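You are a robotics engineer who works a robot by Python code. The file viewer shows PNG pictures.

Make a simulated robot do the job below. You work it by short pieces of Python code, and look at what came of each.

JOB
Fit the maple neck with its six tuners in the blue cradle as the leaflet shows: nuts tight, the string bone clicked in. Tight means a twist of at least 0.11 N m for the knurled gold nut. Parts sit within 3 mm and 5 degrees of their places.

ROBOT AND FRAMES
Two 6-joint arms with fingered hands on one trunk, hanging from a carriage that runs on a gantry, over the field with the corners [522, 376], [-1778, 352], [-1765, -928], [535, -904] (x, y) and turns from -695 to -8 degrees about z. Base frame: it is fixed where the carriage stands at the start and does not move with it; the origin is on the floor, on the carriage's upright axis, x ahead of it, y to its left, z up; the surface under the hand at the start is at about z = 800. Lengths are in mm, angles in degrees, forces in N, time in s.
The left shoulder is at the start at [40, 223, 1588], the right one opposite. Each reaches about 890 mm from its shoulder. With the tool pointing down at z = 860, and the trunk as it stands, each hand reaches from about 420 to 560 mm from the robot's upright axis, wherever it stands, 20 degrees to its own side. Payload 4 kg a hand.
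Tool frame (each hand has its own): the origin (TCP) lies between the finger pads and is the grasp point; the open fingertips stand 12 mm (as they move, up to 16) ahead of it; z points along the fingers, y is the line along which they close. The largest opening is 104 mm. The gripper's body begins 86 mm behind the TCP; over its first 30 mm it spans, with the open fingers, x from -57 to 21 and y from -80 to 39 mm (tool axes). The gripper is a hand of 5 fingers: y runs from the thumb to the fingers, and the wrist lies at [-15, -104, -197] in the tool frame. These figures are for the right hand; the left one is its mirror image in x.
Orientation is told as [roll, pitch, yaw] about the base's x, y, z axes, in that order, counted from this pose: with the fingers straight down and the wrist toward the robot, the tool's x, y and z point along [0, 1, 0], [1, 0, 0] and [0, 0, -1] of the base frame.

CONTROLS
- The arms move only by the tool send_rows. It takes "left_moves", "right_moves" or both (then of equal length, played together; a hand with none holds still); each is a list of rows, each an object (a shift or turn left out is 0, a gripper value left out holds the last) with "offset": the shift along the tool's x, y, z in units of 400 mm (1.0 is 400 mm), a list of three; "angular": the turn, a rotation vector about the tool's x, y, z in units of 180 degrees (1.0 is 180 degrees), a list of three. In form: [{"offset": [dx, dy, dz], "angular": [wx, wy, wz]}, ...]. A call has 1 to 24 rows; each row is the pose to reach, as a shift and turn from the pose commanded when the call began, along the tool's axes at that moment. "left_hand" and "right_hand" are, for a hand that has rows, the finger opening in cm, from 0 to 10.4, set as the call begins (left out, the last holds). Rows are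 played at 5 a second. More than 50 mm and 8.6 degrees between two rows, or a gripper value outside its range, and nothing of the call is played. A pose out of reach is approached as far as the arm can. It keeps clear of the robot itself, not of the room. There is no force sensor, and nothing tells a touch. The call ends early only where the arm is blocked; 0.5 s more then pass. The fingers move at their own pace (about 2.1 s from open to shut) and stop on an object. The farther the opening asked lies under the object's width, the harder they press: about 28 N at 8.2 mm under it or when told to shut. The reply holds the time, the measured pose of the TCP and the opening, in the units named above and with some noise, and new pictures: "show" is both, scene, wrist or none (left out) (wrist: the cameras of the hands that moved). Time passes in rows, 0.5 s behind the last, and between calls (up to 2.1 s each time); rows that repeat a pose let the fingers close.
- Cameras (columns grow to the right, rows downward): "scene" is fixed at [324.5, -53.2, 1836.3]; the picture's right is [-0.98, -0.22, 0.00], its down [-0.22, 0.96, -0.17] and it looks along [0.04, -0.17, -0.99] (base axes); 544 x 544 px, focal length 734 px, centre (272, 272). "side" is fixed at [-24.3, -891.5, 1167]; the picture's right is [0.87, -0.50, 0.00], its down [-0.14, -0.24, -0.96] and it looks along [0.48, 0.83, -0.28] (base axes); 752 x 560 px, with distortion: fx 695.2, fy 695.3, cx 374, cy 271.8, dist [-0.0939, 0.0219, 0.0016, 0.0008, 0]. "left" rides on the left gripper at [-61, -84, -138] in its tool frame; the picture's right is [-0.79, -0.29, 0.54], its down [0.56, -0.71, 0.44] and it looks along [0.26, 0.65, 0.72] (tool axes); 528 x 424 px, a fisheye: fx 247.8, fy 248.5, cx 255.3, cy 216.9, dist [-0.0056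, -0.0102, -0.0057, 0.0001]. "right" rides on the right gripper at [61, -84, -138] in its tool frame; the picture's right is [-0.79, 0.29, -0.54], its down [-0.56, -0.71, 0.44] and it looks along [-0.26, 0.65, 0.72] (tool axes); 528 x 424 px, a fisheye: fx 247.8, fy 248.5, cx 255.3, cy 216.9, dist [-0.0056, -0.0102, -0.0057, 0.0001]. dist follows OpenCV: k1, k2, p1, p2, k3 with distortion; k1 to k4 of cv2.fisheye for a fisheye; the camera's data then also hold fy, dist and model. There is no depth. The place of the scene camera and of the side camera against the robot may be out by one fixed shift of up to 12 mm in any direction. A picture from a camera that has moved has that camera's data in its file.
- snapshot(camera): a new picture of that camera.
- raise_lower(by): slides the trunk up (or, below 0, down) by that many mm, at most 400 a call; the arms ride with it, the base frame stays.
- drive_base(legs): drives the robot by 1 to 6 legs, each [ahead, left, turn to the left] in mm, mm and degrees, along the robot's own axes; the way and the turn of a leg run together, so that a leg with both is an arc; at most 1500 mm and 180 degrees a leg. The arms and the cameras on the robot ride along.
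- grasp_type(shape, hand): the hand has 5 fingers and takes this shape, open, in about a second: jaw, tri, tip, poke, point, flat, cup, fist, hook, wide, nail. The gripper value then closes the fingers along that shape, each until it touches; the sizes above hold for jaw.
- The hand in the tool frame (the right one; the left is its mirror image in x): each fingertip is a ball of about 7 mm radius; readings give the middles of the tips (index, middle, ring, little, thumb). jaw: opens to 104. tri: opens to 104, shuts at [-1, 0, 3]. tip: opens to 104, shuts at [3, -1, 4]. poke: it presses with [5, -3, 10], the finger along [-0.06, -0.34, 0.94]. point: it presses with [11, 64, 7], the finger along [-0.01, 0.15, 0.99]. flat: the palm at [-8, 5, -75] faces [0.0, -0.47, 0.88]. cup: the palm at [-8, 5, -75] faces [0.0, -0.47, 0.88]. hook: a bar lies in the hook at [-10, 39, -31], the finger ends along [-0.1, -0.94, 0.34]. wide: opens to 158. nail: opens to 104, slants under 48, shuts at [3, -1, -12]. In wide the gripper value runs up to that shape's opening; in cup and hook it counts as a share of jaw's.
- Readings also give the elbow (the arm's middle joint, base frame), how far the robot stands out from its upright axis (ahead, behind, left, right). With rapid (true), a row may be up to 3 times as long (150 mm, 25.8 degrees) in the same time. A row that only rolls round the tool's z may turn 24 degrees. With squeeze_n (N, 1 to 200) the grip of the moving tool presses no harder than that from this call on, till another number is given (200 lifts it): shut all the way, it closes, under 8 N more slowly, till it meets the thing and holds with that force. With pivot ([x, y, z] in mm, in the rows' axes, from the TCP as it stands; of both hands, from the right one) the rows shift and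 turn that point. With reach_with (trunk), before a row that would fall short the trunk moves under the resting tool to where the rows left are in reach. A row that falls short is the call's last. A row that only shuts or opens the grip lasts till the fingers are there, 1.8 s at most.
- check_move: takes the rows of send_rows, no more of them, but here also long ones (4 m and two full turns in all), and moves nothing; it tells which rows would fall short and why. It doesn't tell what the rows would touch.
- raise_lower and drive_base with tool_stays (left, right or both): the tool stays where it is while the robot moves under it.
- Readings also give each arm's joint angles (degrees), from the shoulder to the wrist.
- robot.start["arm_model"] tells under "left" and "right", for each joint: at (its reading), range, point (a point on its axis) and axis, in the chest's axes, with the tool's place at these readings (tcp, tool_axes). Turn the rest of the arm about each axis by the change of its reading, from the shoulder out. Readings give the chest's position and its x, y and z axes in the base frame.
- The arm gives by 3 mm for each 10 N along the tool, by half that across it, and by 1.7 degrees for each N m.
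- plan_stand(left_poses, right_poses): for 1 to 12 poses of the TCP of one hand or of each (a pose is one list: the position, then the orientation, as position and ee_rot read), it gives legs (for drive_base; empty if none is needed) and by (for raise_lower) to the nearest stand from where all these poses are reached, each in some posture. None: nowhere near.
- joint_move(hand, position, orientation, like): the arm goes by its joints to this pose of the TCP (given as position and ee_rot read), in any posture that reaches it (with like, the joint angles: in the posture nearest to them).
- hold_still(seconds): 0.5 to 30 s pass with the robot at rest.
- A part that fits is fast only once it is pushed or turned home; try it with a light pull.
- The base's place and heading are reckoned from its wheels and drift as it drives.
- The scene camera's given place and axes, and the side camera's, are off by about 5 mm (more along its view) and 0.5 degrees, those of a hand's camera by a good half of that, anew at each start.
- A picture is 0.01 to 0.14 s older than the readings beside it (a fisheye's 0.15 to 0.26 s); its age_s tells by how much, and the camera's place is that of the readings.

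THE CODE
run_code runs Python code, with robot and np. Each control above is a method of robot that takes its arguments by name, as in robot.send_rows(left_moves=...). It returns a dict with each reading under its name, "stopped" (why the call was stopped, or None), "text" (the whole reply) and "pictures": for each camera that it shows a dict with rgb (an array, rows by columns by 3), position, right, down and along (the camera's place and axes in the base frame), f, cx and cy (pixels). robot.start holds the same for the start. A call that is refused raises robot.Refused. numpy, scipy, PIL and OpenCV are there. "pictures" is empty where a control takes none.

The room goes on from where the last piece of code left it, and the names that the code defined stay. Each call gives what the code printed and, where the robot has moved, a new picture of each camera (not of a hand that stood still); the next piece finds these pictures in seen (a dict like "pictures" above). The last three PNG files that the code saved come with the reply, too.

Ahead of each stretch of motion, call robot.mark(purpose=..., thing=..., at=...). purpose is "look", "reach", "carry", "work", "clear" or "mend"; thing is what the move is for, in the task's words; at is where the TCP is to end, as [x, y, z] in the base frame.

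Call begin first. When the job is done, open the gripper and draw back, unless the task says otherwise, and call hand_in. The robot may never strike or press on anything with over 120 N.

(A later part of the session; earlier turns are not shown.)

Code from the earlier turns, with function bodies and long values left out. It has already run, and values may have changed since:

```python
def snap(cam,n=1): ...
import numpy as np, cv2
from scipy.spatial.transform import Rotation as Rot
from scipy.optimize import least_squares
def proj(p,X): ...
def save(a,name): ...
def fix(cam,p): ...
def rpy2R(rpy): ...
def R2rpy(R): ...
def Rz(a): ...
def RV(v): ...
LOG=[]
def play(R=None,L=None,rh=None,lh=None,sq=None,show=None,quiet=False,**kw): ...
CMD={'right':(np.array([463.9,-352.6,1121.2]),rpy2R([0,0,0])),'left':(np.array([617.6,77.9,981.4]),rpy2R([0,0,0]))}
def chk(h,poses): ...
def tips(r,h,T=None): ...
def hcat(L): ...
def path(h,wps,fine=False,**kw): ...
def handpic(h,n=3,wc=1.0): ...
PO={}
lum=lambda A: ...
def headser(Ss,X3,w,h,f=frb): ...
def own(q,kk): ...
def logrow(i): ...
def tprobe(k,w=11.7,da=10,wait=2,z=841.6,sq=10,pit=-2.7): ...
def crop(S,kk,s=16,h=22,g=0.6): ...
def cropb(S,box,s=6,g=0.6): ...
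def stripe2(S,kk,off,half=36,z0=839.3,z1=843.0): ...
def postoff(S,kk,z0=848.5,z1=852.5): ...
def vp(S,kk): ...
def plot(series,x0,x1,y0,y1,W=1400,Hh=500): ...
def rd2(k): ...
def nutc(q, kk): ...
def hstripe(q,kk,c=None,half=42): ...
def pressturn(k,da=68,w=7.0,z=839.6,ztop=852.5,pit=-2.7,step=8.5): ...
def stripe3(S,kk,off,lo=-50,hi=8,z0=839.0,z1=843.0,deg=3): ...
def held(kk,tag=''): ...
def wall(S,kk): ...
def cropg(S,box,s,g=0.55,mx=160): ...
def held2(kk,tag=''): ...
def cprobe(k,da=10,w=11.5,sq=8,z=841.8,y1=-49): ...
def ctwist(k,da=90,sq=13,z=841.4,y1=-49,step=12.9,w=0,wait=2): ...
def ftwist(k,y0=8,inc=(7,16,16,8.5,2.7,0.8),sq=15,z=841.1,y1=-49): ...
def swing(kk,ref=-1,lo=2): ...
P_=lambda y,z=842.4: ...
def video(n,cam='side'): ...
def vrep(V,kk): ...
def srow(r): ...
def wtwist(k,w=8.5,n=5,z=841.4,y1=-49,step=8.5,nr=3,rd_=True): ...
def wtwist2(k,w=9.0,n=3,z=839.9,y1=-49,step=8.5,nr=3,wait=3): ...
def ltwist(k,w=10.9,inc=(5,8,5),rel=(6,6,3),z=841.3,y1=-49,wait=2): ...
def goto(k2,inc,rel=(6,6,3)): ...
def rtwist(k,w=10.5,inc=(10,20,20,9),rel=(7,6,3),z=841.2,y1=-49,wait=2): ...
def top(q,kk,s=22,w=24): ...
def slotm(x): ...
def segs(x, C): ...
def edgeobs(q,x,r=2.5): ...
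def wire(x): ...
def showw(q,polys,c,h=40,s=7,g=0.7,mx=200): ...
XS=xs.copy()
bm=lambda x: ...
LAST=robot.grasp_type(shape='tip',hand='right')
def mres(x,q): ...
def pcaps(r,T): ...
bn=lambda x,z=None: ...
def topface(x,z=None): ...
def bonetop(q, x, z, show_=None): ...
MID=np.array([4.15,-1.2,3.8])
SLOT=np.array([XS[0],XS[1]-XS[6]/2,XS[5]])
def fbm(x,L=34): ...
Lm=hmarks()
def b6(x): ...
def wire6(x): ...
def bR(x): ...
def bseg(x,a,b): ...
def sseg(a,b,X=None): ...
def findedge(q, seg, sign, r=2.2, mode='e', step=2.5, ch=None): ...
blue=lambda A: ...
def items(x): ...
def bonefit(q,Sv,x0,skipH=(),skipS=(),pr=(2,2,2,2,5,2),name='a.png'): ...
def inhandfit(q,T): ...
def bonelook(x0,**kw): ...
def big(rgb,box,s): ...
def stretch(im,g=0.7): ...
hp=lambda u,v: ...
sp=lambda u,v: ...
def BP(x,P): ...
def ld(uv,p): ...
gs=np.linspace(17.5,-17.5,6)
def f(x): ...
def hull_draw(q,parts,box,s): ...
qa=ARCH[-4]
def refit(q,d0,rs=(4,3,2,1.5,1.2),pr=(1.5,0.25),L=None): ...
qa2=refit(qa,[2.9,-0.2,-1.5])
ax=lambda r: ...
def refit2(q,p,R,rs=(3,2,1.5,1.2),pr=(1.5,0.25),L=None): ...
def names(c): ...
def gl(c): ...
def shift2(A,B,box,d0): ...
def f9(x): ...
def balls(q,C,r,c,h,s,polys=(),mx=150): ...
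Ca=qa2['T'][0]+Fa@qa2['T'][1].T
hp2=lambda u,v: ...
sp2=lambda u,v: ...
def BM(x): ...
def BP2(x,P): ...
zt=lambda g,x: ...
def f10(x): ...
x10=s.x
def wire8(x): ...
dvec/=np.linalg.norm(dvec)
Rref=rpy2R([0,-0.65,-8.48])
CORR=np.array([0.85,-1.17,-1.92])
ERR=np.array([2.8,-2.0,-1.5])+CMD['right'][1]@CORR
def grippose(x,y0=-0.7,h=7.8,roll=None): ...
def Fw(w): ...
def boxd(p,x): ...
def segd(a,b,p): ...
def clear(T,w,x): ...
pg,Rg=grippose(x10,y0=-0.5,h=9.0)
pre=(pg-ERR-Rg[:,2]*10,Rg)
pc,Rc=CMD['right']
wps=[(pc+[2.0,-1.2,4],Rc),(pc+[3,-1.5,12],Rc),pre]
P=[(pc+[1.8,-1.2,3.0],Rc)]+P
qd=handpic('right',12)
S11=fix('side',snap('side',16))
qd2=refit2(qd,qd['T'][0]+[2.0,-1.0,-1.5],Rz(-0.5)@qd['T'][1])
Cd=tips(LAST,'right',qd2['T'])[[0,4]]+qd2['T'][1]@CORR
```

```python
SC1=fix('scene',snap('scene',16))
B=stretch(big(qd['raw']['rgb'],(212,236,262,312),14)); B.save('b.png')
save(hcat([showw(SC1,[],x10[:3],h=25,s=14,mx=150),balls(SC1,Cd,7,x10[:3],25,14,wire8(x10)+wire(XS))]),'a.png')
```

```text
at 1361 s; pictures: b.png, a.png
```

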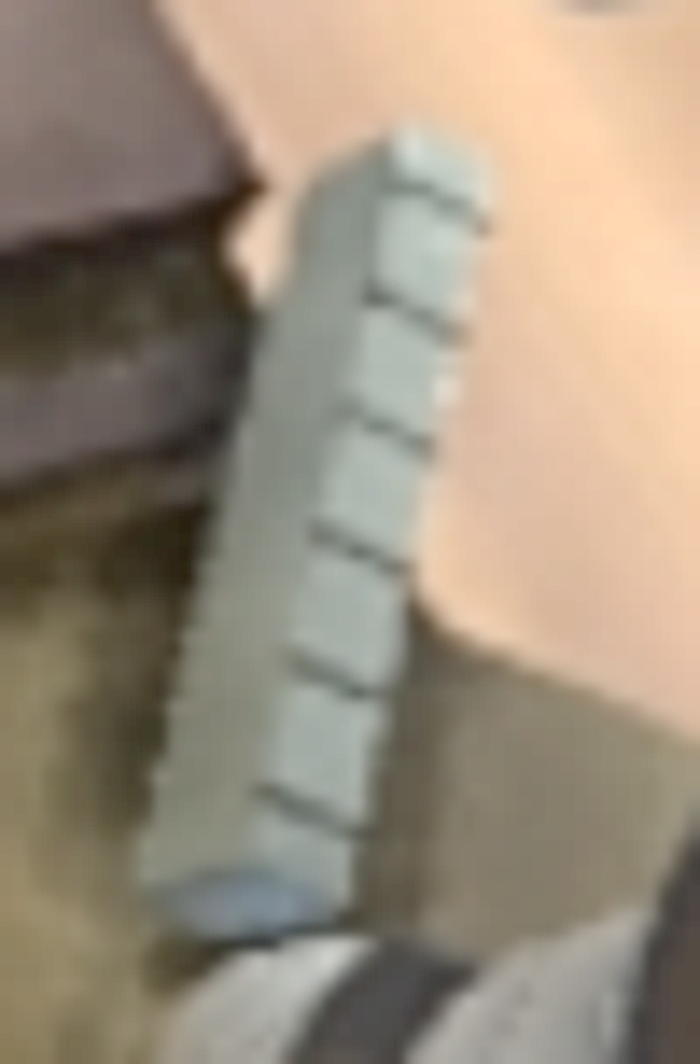

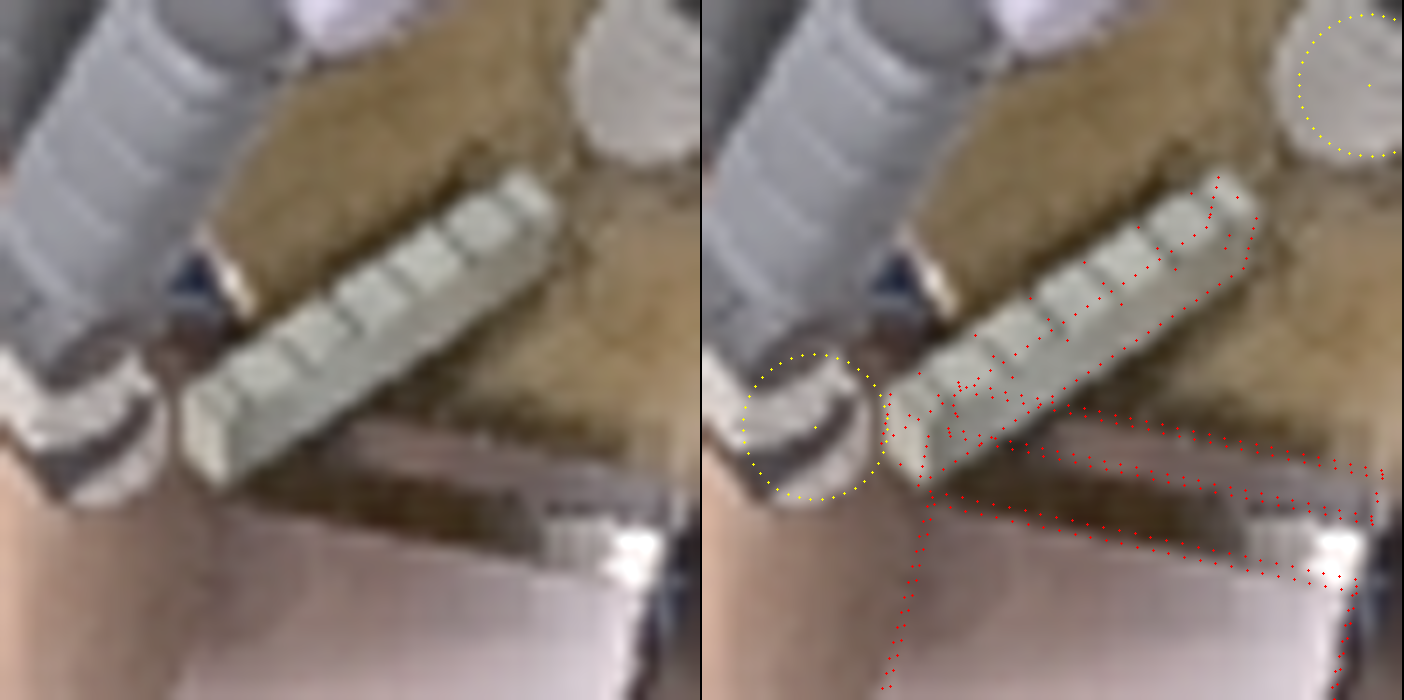

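```python
hp3=lambda u,v:np.array([212+(u+0.5)/14-0.5,236+(v+0.5)/14-0.5])
u0=np.round(proj(SC1,np.array([x10[:3]]))[0]).astype(int)-25
cp3=lambda u,v:np.array([u0[0]+(u+0.5)/14-0.5,u0[1]+(v+0.5)/14-0.5])
GLd=[(385,187),(362,295),(338,410),(312,528),(285,657),(253,790)]; GRd=[(492,228),(470,338),(440,450),(412,572),(388,698),(366,835)]
GSd=[(232,398),(287,358),(343,318),(400,277),(458,240),(508,205)]
def f11(x,old=1.0):
    o=[]
    for g,a,b in zip(gs,GLd,GRd):
        o+=list(proj(qd2,BP2(x,[[g,2.92,zt(g,x)]]))[0]-hp3(*a)); o+=list(proj(qd2,BP2(x,[[g,-2.92,zt(g,x)]]))[0]-hp3(*b))
    for P_b,uv in (([21.1,2.92,0],(305,185)),([-21.1,2.92,0],(135,890)),([21.1,2.92,zt(21.1,x)],(400,122)),([-21.1,2.92,zt(21.1,x)],(243,865)),([-21.1,-2.92,zt(21.1,x)],(352,903))):
        o+=list(proj(qd2,BP2(x,[P_b]))[0]-hp3(*uv))
    for g,a in zip(gs,GSd): o+=list(1.5*(proj(SC1,BP2(x,[[g,0,zt(g,x)]]))[0]-cp3(*a)))
    o+=list(1.5*(proj(SC1,BP2(x,[[21.1,2.92,0]]))[0]-cp3(222,487)))
    return np.r_[o,old*f10(x)[:-2],(x[6]-10.9)/2,(x[7]-0.7)/2]
for old in (0,1):
    s=least_squares(f11,x10,args=(old,)); print(s.x,np.sqrt(np.diag(np.linalg.inv(s.jac.T@s.jac)))*0.4,np.sqrt(np.mean(s.fun[:48]**2)),np.sqrt(np.mean(f10(s.x)**2)))
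    print('  ends bottom',BP2(s.x,[[21.1,0,0],[-21.1,0,0]]).round(1),'tips in bone frame',((Cd-s.x[:3])@BM(s.x)).round(1))
    if old==0: x11a=s.x
x11=s.x
save(hcat([balls(qd2,Cd,7,x10[:3]+[0,0,10],50,7,wire8(x11a)),balls(SC1,Cd,7,x10[:3],32,11,wire8(x11a))]),'a.png')
```

```text
[ 434.2  -290.47  840.9    50.89    8.34  -14.45   10.67    0.28] [0.24 0.16 0.38 0.3  1.28 0.58 0.39 0.29] 0.5642454719525323 1.1923572741339017
  ends bottom [[ 447.1 -274.6  846.2]
 [ 421.3 -306.3  835.6]] tips in bone frame [[ 33.3   1.   20. ]
 [-35.5   2.7  18.2]]
[ 434.48 -290.02  840.11   51.25    5.75  -15.64   11.49    0.18] [0.18 0.1  0.2  0.23 1.01 0.32 0.22 0.21] 0.7054504362567611 0.7890137700344182
  ends bottom [[ 447.2 -274.2  845.8]
 [ 421.8 -305.9  834.4]] tips in bone frame [[ 33.4  -0.1  20.3]
 [-35.4   2.2  19.9]]
at 1361 s; pictures: a.png
```

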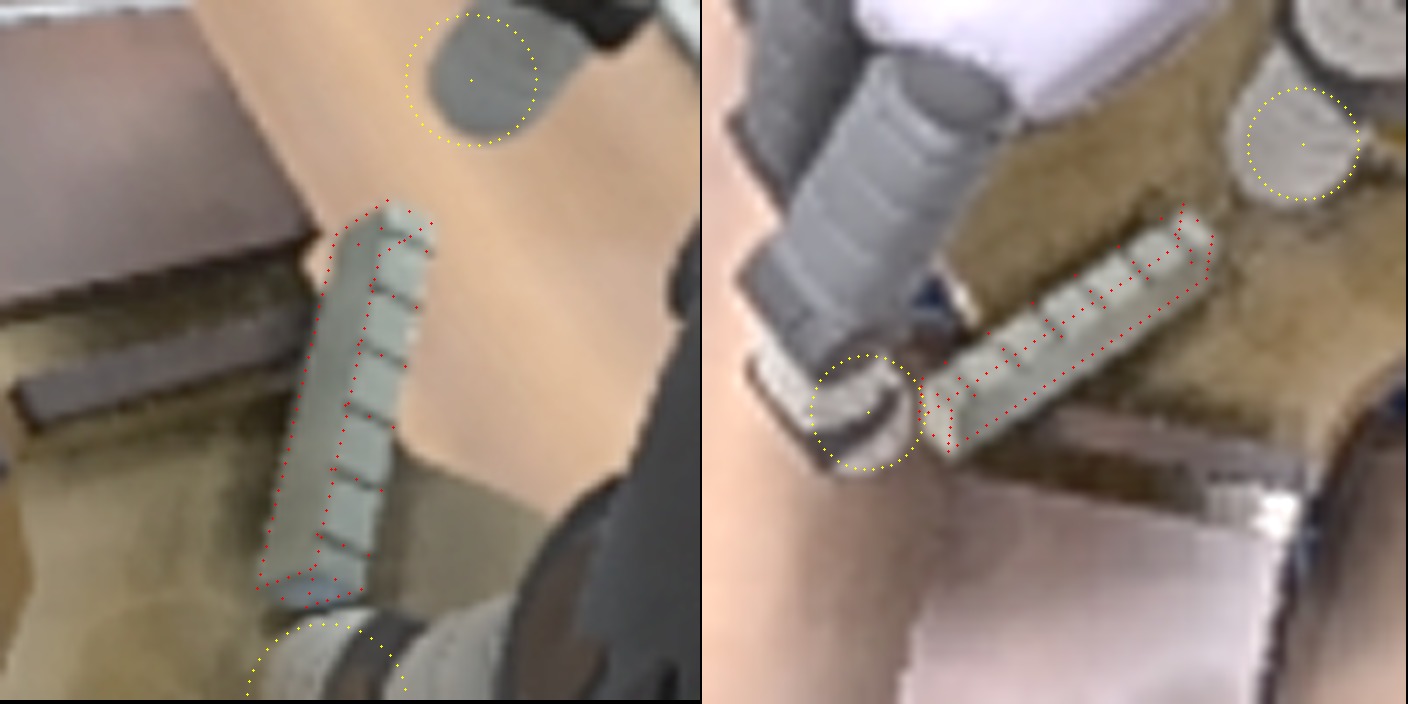

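```python
CORR2=CORR+[-0.7,0,0]
def goto_true(pt,Rt,Tfit):
    # command that brings the true (camera-fitted, corrected) tool to pt,Rt
    pc,Rc=CMD['right']; dR=Tfit[1]@Rc.T; e=Tfit[0]+Tfit[1]@CORR2-pc
    return pt-e,dR.T@Rt
pt,Rt=grippose(x11a,y0=-0.6,h=8.6,roll=7)
G=goto_true(pt,Rt,qd2['T']); print(G[0],R2rpy(G[1]),(G[0]-CMD['right'][0])@CMD['right'][1],np.degrees(Rot.from_matrix(qd2['T'][1]@CMD['right'][1].T).as_rotvec()))
# the fitted turn is mostly the camera's own error: keep only half of it
Gr=Rot.from_rotvec(0.5*Rot.from_matrix(Rt@G[1].T).as_rotvec()).as_matrix()@G[1]; G=(G[0],Gr); print(R2rpy(Gr))
print(clear((pt,Rt),48.5,x11a))
P=path('right',[G],v=3.2,w=3,fine=True); print(len(P))
robot.mark(purpose='mend',thing='string bone',at=[float(v) for v in G[0]])
r=play(R=P,rh=48.5,sq=5,quiet=True)
print(LAST['stopped'],LAST['right_position'],LAST['right_ee_rot'],LAST['right_gripper_width'],LAST['right_fingertips'][0],LAST['right_fingertips'][4])
qe=handpic('right',12); S12=fix('side',snap('side',16)); SC2=fix('scene',snap('scene',16))
print(qe['T'][0]-CMD['right'][0])
qe2=refit2(qe,qe['T'][0]+[1.4,-0.3,-1.3],RV([-0.27,0.56,-0.58])@Rz(-0.5)@qe['T'][1])
Ce=tips(LAST,'right',qe2['T'])[[0,4]]+qe2['T'][1]@CORR2
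print('tips in bone frame',((Ce-x11a[:3])@BM(x11a)).round(1),Ce.round(1))
save(hcat([balls(qe2,Ce,7,x10[:3]+[0,0,7],50,7,wire8(x11a)),balls(SC2,Ce,7,x10[:3],32,11,wire8(x11a))]),'a.png')
save(hcat([balls(S11,Cd,7,x10[:3]+[0,0,7],35,10),balls(S12,Ce,7,x10[:3]+[0,0,7],35,10)]),'b.png')
```

```text
[ 436.05 -293.72  852.48] [  9.11 -14.57  43.35] [-0.15  1.09 10.45] [-0.46  0.48 -1.22]
[  9.11 -14.23  42.74]
[ 3.1  2.9  2.3  7.6 25.2  7. ]
6
None [436.6, -295.6, 854.3] [9.0, -14.0, 42.4] 48.2 [8.6, 29.8, 3.4] [-0.4, -32.6, 3.0]
[ 0.46 -1.94  1.14]
camfit [ 0.35 -0.27 -0.57  0.54  0.39  0.13] [0.08 0.05 0.12 0.1  0.14 0.07] 0.56 tcp-cmd [ 2.21 -2.51 -0.73]
tips in bone frame [[ 30.5  -1.1  10.6]
 [-32.5   0.1  10.4]] [[ 453.3 -271.2  858.5]
 [ 413.9 -317.8  842.7]]
at 1365 s; pictures: scene, right, side, a.png, b.png
```

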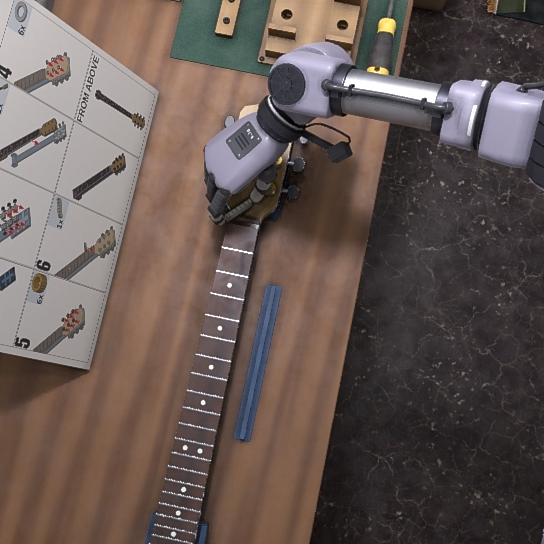

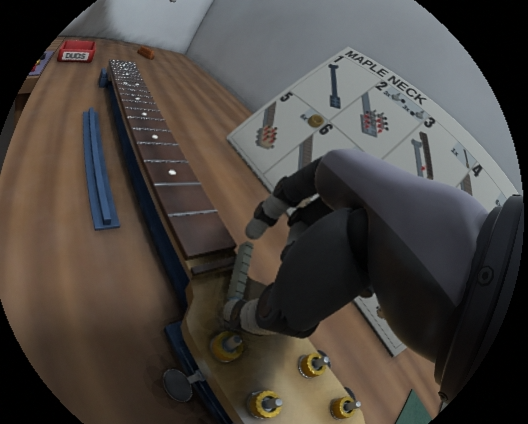

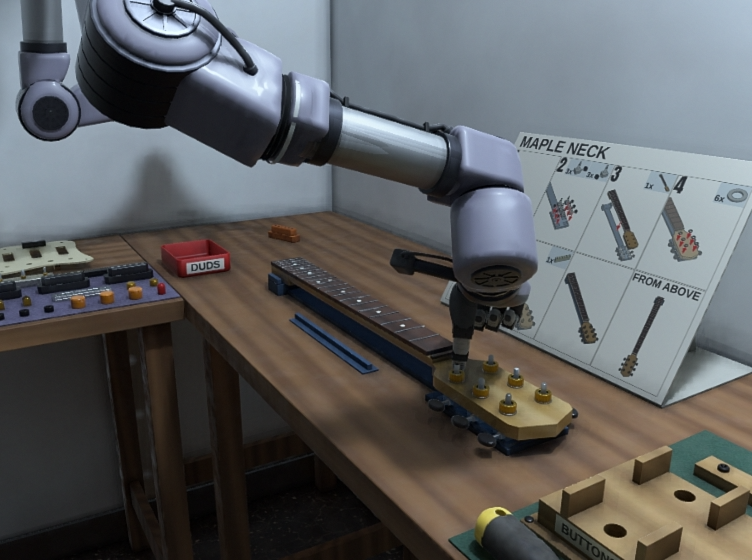

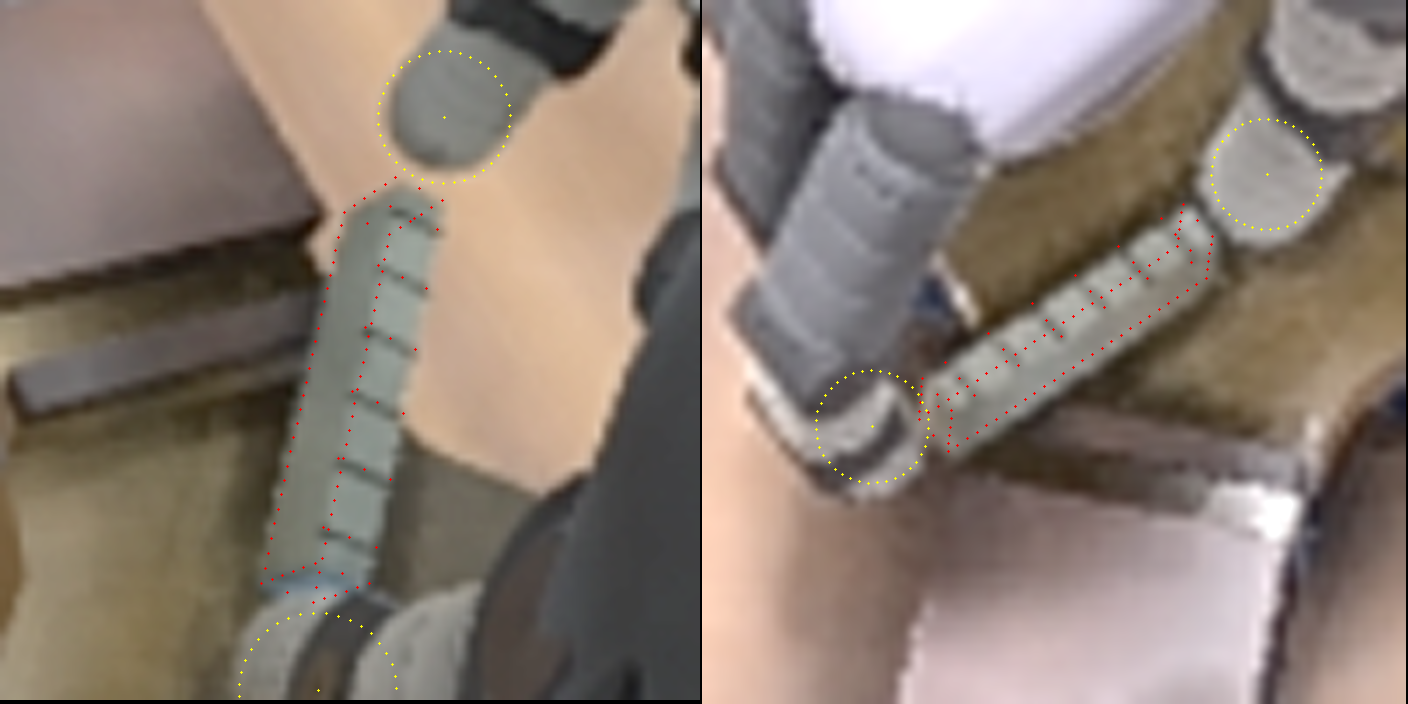

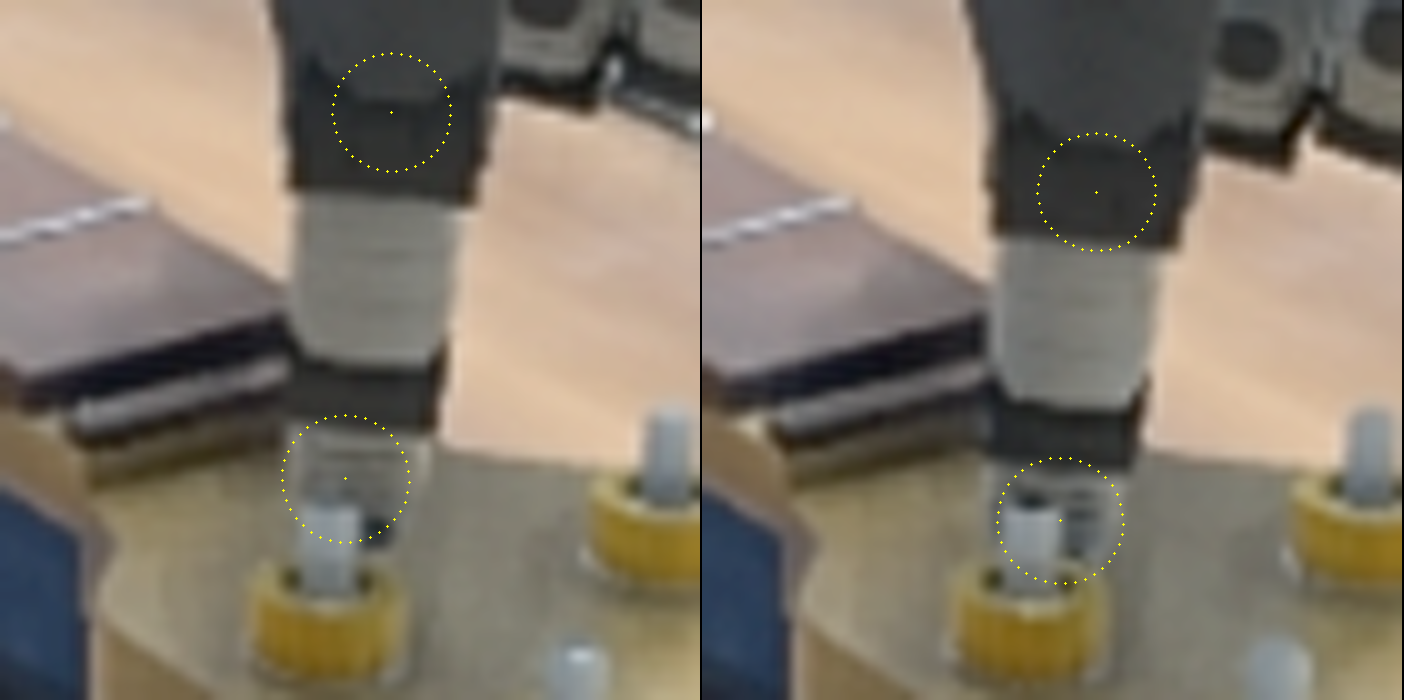

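```python
pc,Rc=CMD['right']; axb=BM(x11a)[:,0]
P=[(pc+0.5*axb+[0,0,dz],Rc) for dz in (1.5,1.3,0.8,0.3,0.0)]
robot.mark(purpose='mend',thing='string bone',at=[float(v) for v in P[-1][0]])
r=play(R=P,rh=35,sq=5,quiet=True)
print(LAST['stopped'],LAST['right_position'],LAST['right_ee_rot'],LAST['right_gripper_width'],LAST['right_fingertips'][0],LAST['right_fingertips'][4])
qf=handpic('right',12); S13=fix('side',snap('side',16)); SC3=fix('scene',snap('scene',16))
print(qf['T'][0]-CMD['right'][0])
qf2=refit2(qf,qf['T'][0]+[1.6,-0.4,-1.6],qe2['T'][1])
Cf=tips(LAST,'right',qf2['T'])[[0,4]]+qf2['T'][1]@CORR2
print('tips in bone frame',((Cf-x11a[:3])@BM(x11a)).round(1),Cf.round(1))
save(hcat([balls(qf2,Cf,7,x10[:3]+[0,0,7],50,7,wire8(x11a)),balls(SC3,Cf,7,x10[:3],32,11,wire8(x11a))]),'a.png')
```

```text
None [437.6, -295.8, 852.4] [9.2, -14.4, 42.5] 36.4 [8.1, 24.6, 4.4] [-0.8, -25.4, 2.7]
[ 0.73 -1.98  0.12]
camfit [ 0.71 -0.08 -0.08  0.39  0.31  0.17] [0.08 0.05 0.12 0.09 0.13 0.06] 0.6 tcp-cmd [ 3.04 -2.46 -1.56]
tips in bone frame [[ 26.2  -1.5   8.8]
 [-24.6  -2.3   9.9]] [[ 451.  -274.2  855.6]
 [ 420.5 -313.1  843.9]]
at 1366 s; pictures: scene, right, side, a.png
```

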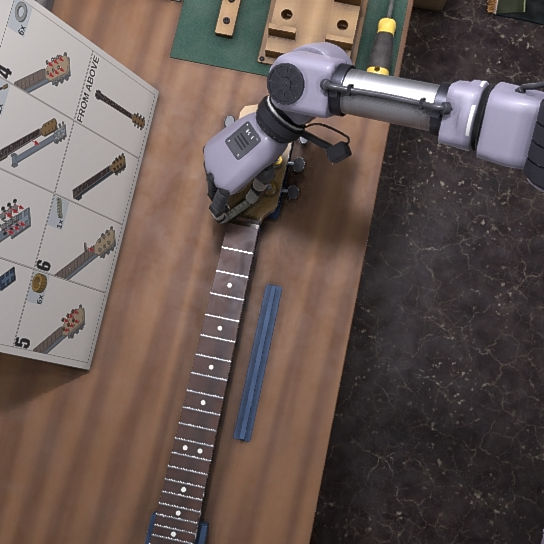

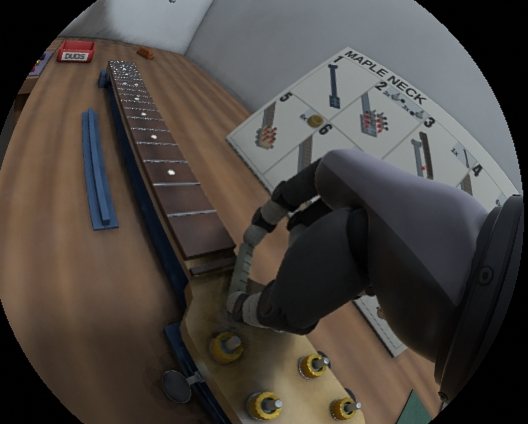

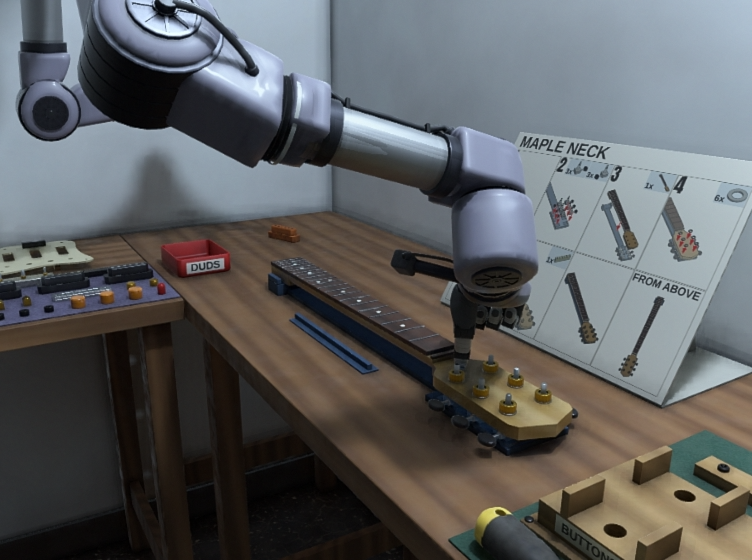

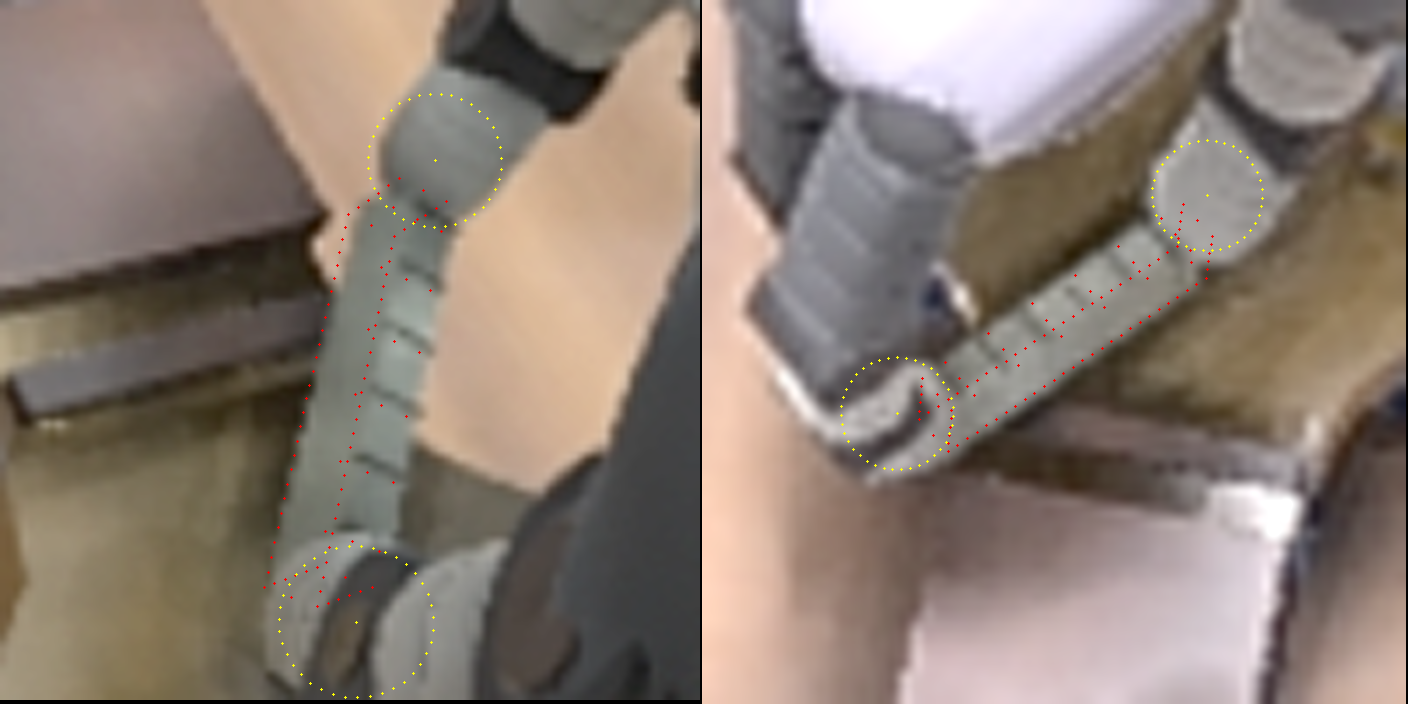

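```python
qf=handpic('right',12); S13=fix('side',snap('side',16)); SC3=fix('scene',snap('scene',16))
stretch(big(qf['raw']['rgb'],(212,216,282,326),9)).save('b.png')
save(hcat([showw(SC2,[],x10[:3],h=27,s=14,mx=150),showw(SC3,[],x10[:3],h=27,s=14,mx=150)]),'a.png')
```

```text
at 1366 s; pictures: b.png, a.png
```

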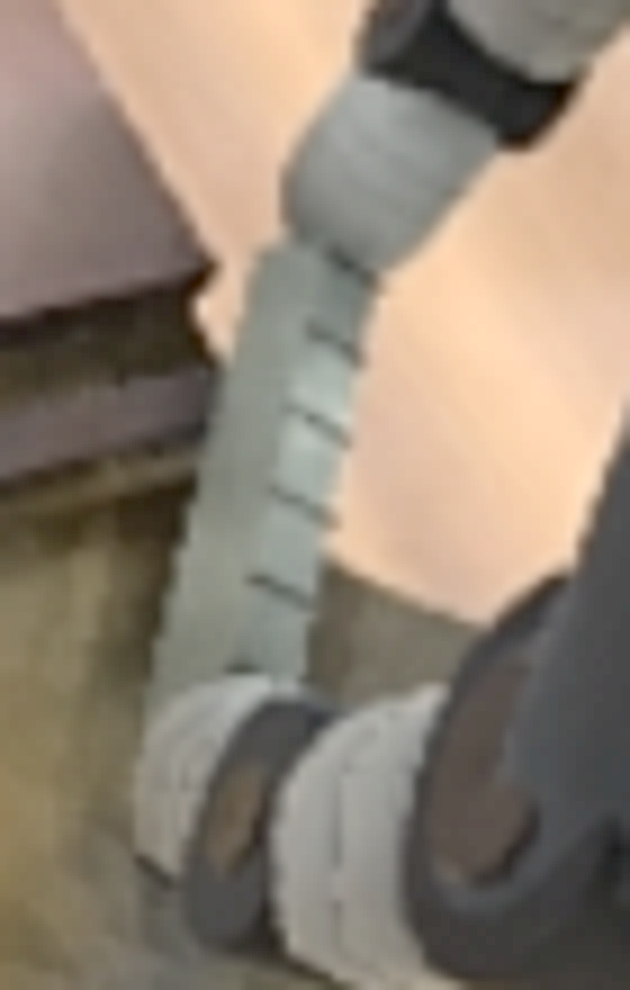

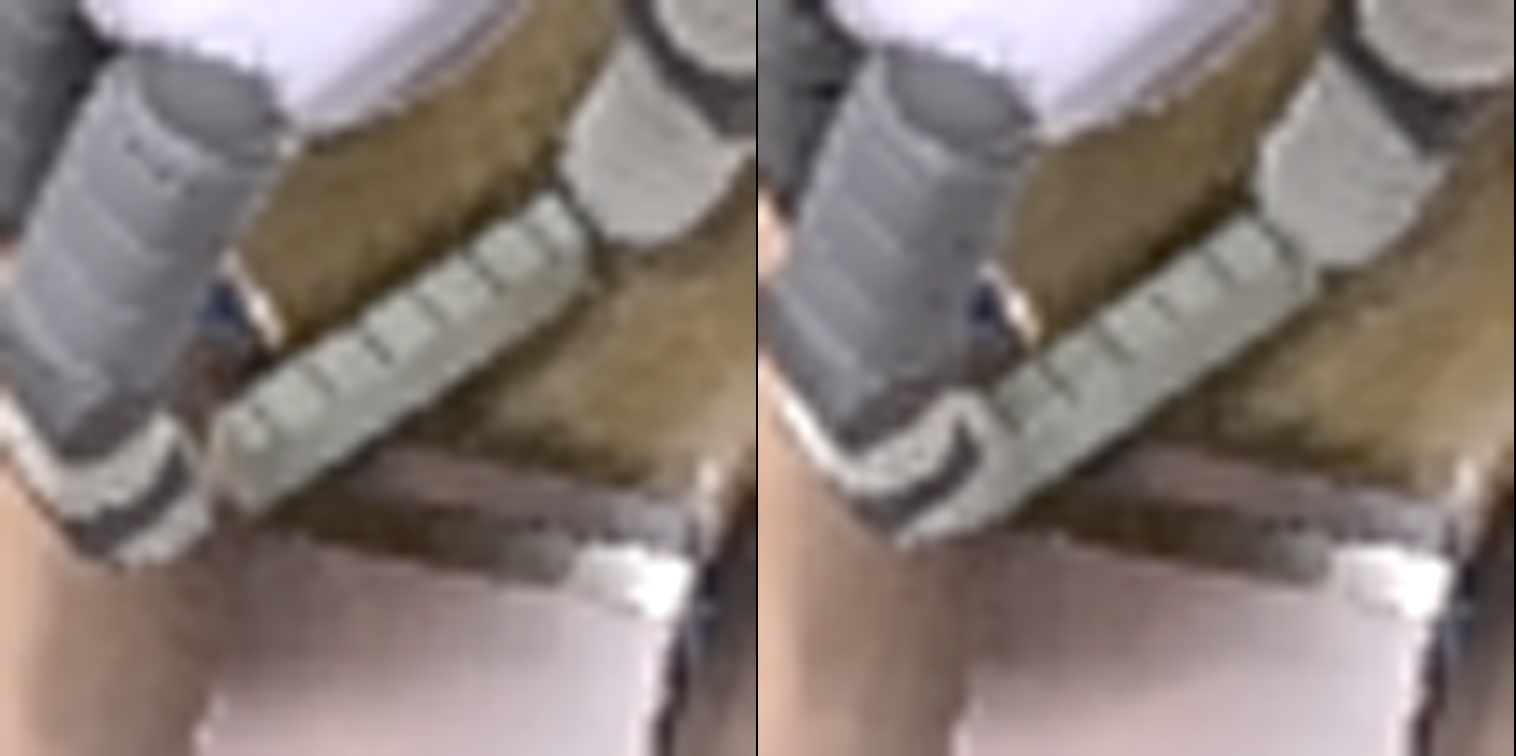

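```python
qf2=refit2(qf,qf['T'][0]+[2.3,-0.5,-1.6],qe2['T'][1])
hp4=lambda u,v:np.array([212+(u+0.5)/9-0.5,216+(v+0.5)/9-0.5])
u1=np.round(proj(SC3,np.array([x10[:3]]))[0]).astype(int)-27
cp4=lambda u,v:np.array([u1[0]+(u-758+0.5)/14-0.5,u1[1]+(v+0.5)/14-0.5])
GLf=[(325,252),(305,326),(285,404),(267,487),(248,579),(230,668)]; GRf=[(380,283),(365,360),(349,443),(332,523),(316,606),None]
GSf=[(1003,417),(1057,383),(1113,344),(1168,308),(1226,269),(1279,236)]
def f12(x):
    x=np.r_[x,10.67,0.28]; o=[]
    for g,a,b in zip(gs,GLf,GRf):
        o+=list(proj(qf2,BP2(x,[[g,2.92,zt(g,x)]]))[0]-hp4(*a))
        if b: o+=list(proj(qf2,BP2(x,[[g,-2.92,zt(g,x)]]))[0]-hp4(*b))
    o+=list(proj(qf2,BP2(x,[[21.1,2.92,0]]))[0]-hp4(261,254))
    e=proj(qf2,BP2(x,[[-21,2.92,0],[21,2.92,0]])); o+=[2*ld(e,hp4(150,680)),2*ld(e,hp4(210,425))]
    for g,a in zip(gs,GSf): o+=list(1.5*(proj(SC3,BP2(x,[[g,0,zt(g,x)]]))[0]-cp4(*a)))
    e=proj(SC3,BP2(x,[[-21,2.92,0],[21,2.92,0]])); o+=[2*ld(e,cp4(1010,503)),2*ld(e,cp4(1300,303))]
    return np.array(o)
s=least_squares(f12,x11a[:6]); x12=np.r_[s.x,10.67,0.28]; print(s.x,np.sqrt(np.diag(np.linalg.inv(s.jac.T@s.jac)))*0.4,np.sqrt(np.mean(s.fun**2)))
Cf=tips(LAST,'right',qf2['T'])[[0,4]]+qf2['T'][1]@CORR2
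print('ends bottom',BP2(x12,[[21.1,0,0],[-21.1,0,0]]).round(1),'tips in bone frame',((Cf-x12[:3])@BM(x12)).round(1))
# earlier good grip for comparison
xa=np.r_[421.47,-275.24,845.3,0.7,-3.2,1.1,10.67,0.28]; Ca2=Ca+qa2['T'][1]@CORR2; print('earlier grip',((Ca2-xa[:3])@BM(xa)).round(1))
save(hcat([cropg(qa['raw'],(215,215,285,325),8,0.7,130),cropg(qf['raw'],(215,215,285,325),8,0.7,100)]),'b.png')
save(hcat([balls(qf2,Cf,7,x10[:3]+[0,0,7],50,7,wire8(x12)),balls(SC3,Cf,7,x10[:3],32,11,wire8(x12))]),'a.png')
```

```text
camfit [-0.01  0.   -0.07  0.39  0.22  0.16] [0.08 0.05 0.12 0.09 0.13 0.06] 0.6 tcp-cmd [ 3.02 -2.48 -1.56]
[ 435.28 -289.57  841.04   50.46   13.55  -15.69] [0.17 0.12 0.18 0.31 0.76 0.65] 0.5819640261683924
ends bottom [[ 448.2 -273.9  846.7]
 [ 422.3 -305.2  835.3]] tips in bone frame [[ 25.   -0.3   8.5]
 [-25.8  -1.1  10.8]]
earlier grip [[ 27.3   0.5   7.3]
 [-26.3   1.3   6.4]]
at 1366 s; pictures: b.png, a.png
```

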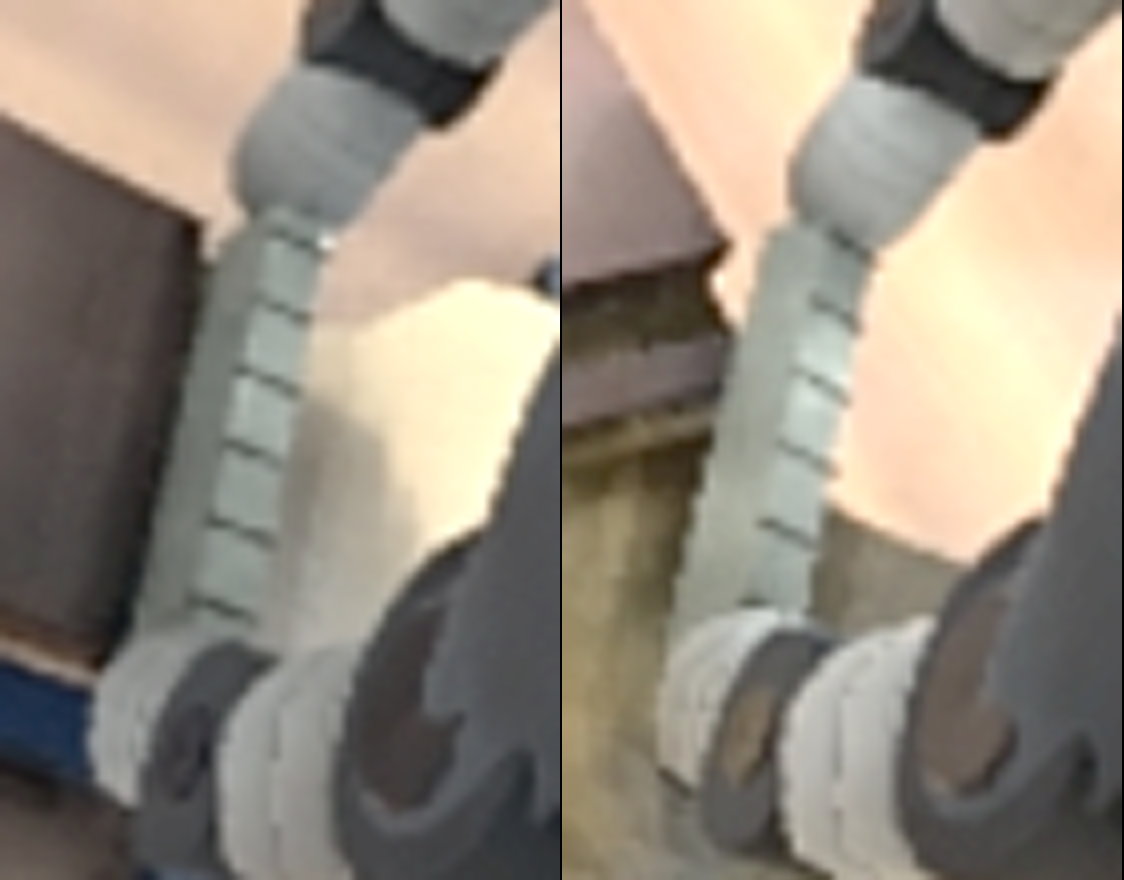

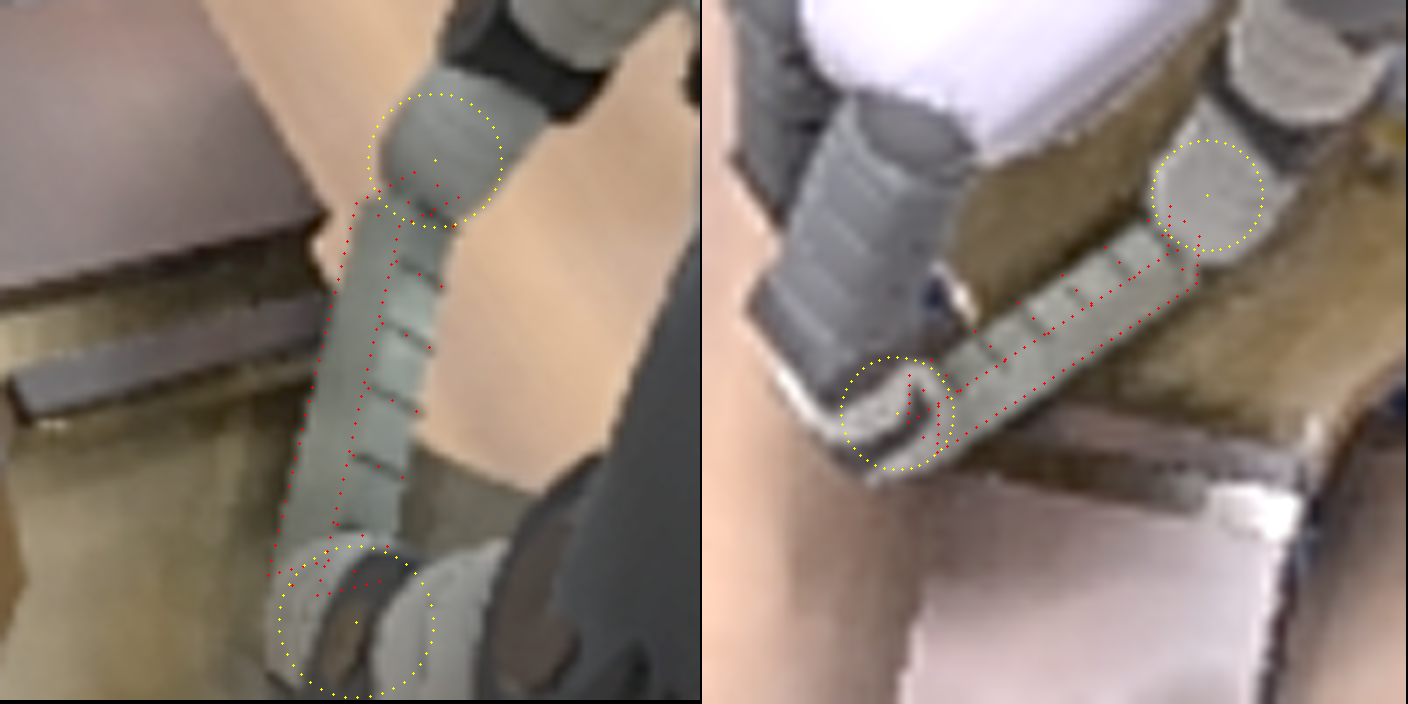

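```python
for e in LOG[-16:]:
    if isinstance(e,dict):
        print({k:(v if not hasattr(v,'__len__') or len(v)<6 else '...') for k,v in e.items() if k in('clock','right_gripper_width','right_position','right_shape','right_hand','squeeze_n')}, [e['right_fingertips'][i] for i in(0,4)] if 'right_fingertips' in e else list(e))
    else:
        print(type(e),len(e),[ (type(a).__name__) for a in e]); 
        print('   ',[ {k:v for k,v in a.items() if k in('clock','right_gripper_width','right_position','right_hand','squeeze_n')} if isinstance(a,dict) else None for a in e])
```

```text
<class 'tuple'> 2 ['dict', 'dict']
    [{}, {'clock': 1320.5, 'right_position': [447.2, -415.3, 846.4], 'right_gripper_width': 27.7}]
<class 'tuple'> 2 ['dict', 'dict']
    [{}, {'clock': 1325.3, 'right_position': [444.6, -331.3, 847.1], 'right_gripper_width': 25.5}]
<class 'tuple'> 2 ['dict', 'dict']
    [{}, {'clock': 1327.0, 'right_position': [445.6, -331.3, 849.0], 'right_gripper_width': 11.0}]
<class 'tuple'> 2 ['dict', 'dict']
    [{}, {'clock': 1328.3, 'right_position': [448.7, -331.6, 847.6], 'right_gripper_width': 28.8}]
<class 'tuple'> 2 ['dict', 'dict']
    [{}, {'clock': 1342.0, 'right_position': [439.8, -332.8, 882.1], 'right_gripper_width': 27.7}]
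<class 'tuple'> 2 ['dict', 'dict']
    [{}, {'clock': 1345.7, 'right_position': [307.5, -414.4, 840.2], 'right_gripper_width': 52.3}]
<class 'tuple'> 2 ['dict', 'dict']
    [{}, {'clock': 1346.7, 'right_position': [304.2, -414.0, 814.2], 'right_gripper_width': 52.3}]
<class 'tuple'> 2 ['dict', 'dict']
    [{}, {'clock': 1347.5, 'right_position': [306.6, -417.1, 812.8], 'right_gripper_width': 45.4}]
<class 'tuple'> 2 ['dict', 'dict']
    [{}, {'clock': 1348.6, 'right_position': [306.9, -415.8, 813.1], 'right_gripper_width': 40.8}]
<class 'tuple'> 2 ['dict', 'dict']
    [{}, {'clock': 1351.6, 'right_position': [422.4, -279.6, 862.8], 'right_gripper_width': 40.3}]
<class 'tuple'> 2 ['dict', 'dict']
    [{}, {'clock': 1352.3, 'right_position': [420.6, -279.4, 856.1], 'right_gripper_width': 40.3}]
<class 'tuple'> 2 ['dict', 'dict']
    [{}, {'clock': 1353.6, 'right_position': [421.5, -281.1, 851.4], 'right_gripper_width': 37.0}]
<class 'tuple'> 2 ['dict', 'dict']
    [{}, {'clock': 1358.8, 'right_position': [421.4, -281.1, 856.9], 'right_gripper_width': 54.9}]
<class 'tuple'> 2 ['dict', 'dict']
    [{}, {'clock': 1361.5, 'right_position': [436.4, -299.5, 862.4], 'right_gripper_width': 54.7}]
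<class 'tuple'> 2 ['dict', 'dict']
    [{}, {'clock': 1363.1, 'right_position': [436.6, -295.6, 854.3], 'right_gripper_width': 48.2}]
<class 'tuple'> 2 ['dict', 'dict']
    [{}, {'clock': 1366.4, 'right_position': [437.6, -295.8, 852.4], 'right_gripper_width': 36.4}]
at 1366 s; pictures: none, as the robot has not moved
```

```python
pc,Rc=CMD['right']; up=np.array([0,0,1.])
P=[(pc+up*d,Rc) for d in (1.0,2.6,4.2,5.0)]
robot.mark(purpose='mend',thing='string bone',at=[float(v) for v in P[-1][0]])
r=play(R=P,quiet=True)
print(LAST['stopped'],LAST['clock'],LAST['right_position'],LAST['right_ee_rot'],LAST['right_gripper_width'],LAST['right_fingertips'][0],LAST['right_fingertips'][4])
qg=handpic('right',12); SC4=fix('scene',snap('scene',16))
save(hcat([cropg(qf['raw'],(215,215,285,325),8,0.7,100),cropg(qg['raw'],(215,215,285,325),8,0.7,100)]),'b.png')
save(hcat([showw(SC3,[],x10[:3],h=27,s=14,mx=150),showw(SC4,[],x10[:3],h=27,s=14,mx=150)]),'a.png')
```

```text
None 1367.5 [437.8, -296.0, 858.6] [9.1, -14.4, 42.5] 37.0 [8.1, 24.6, 4.4] [-0.5, -26.8, 3.0]
at 1367 s; pictures: scene, right, side, b.png, a.png
```

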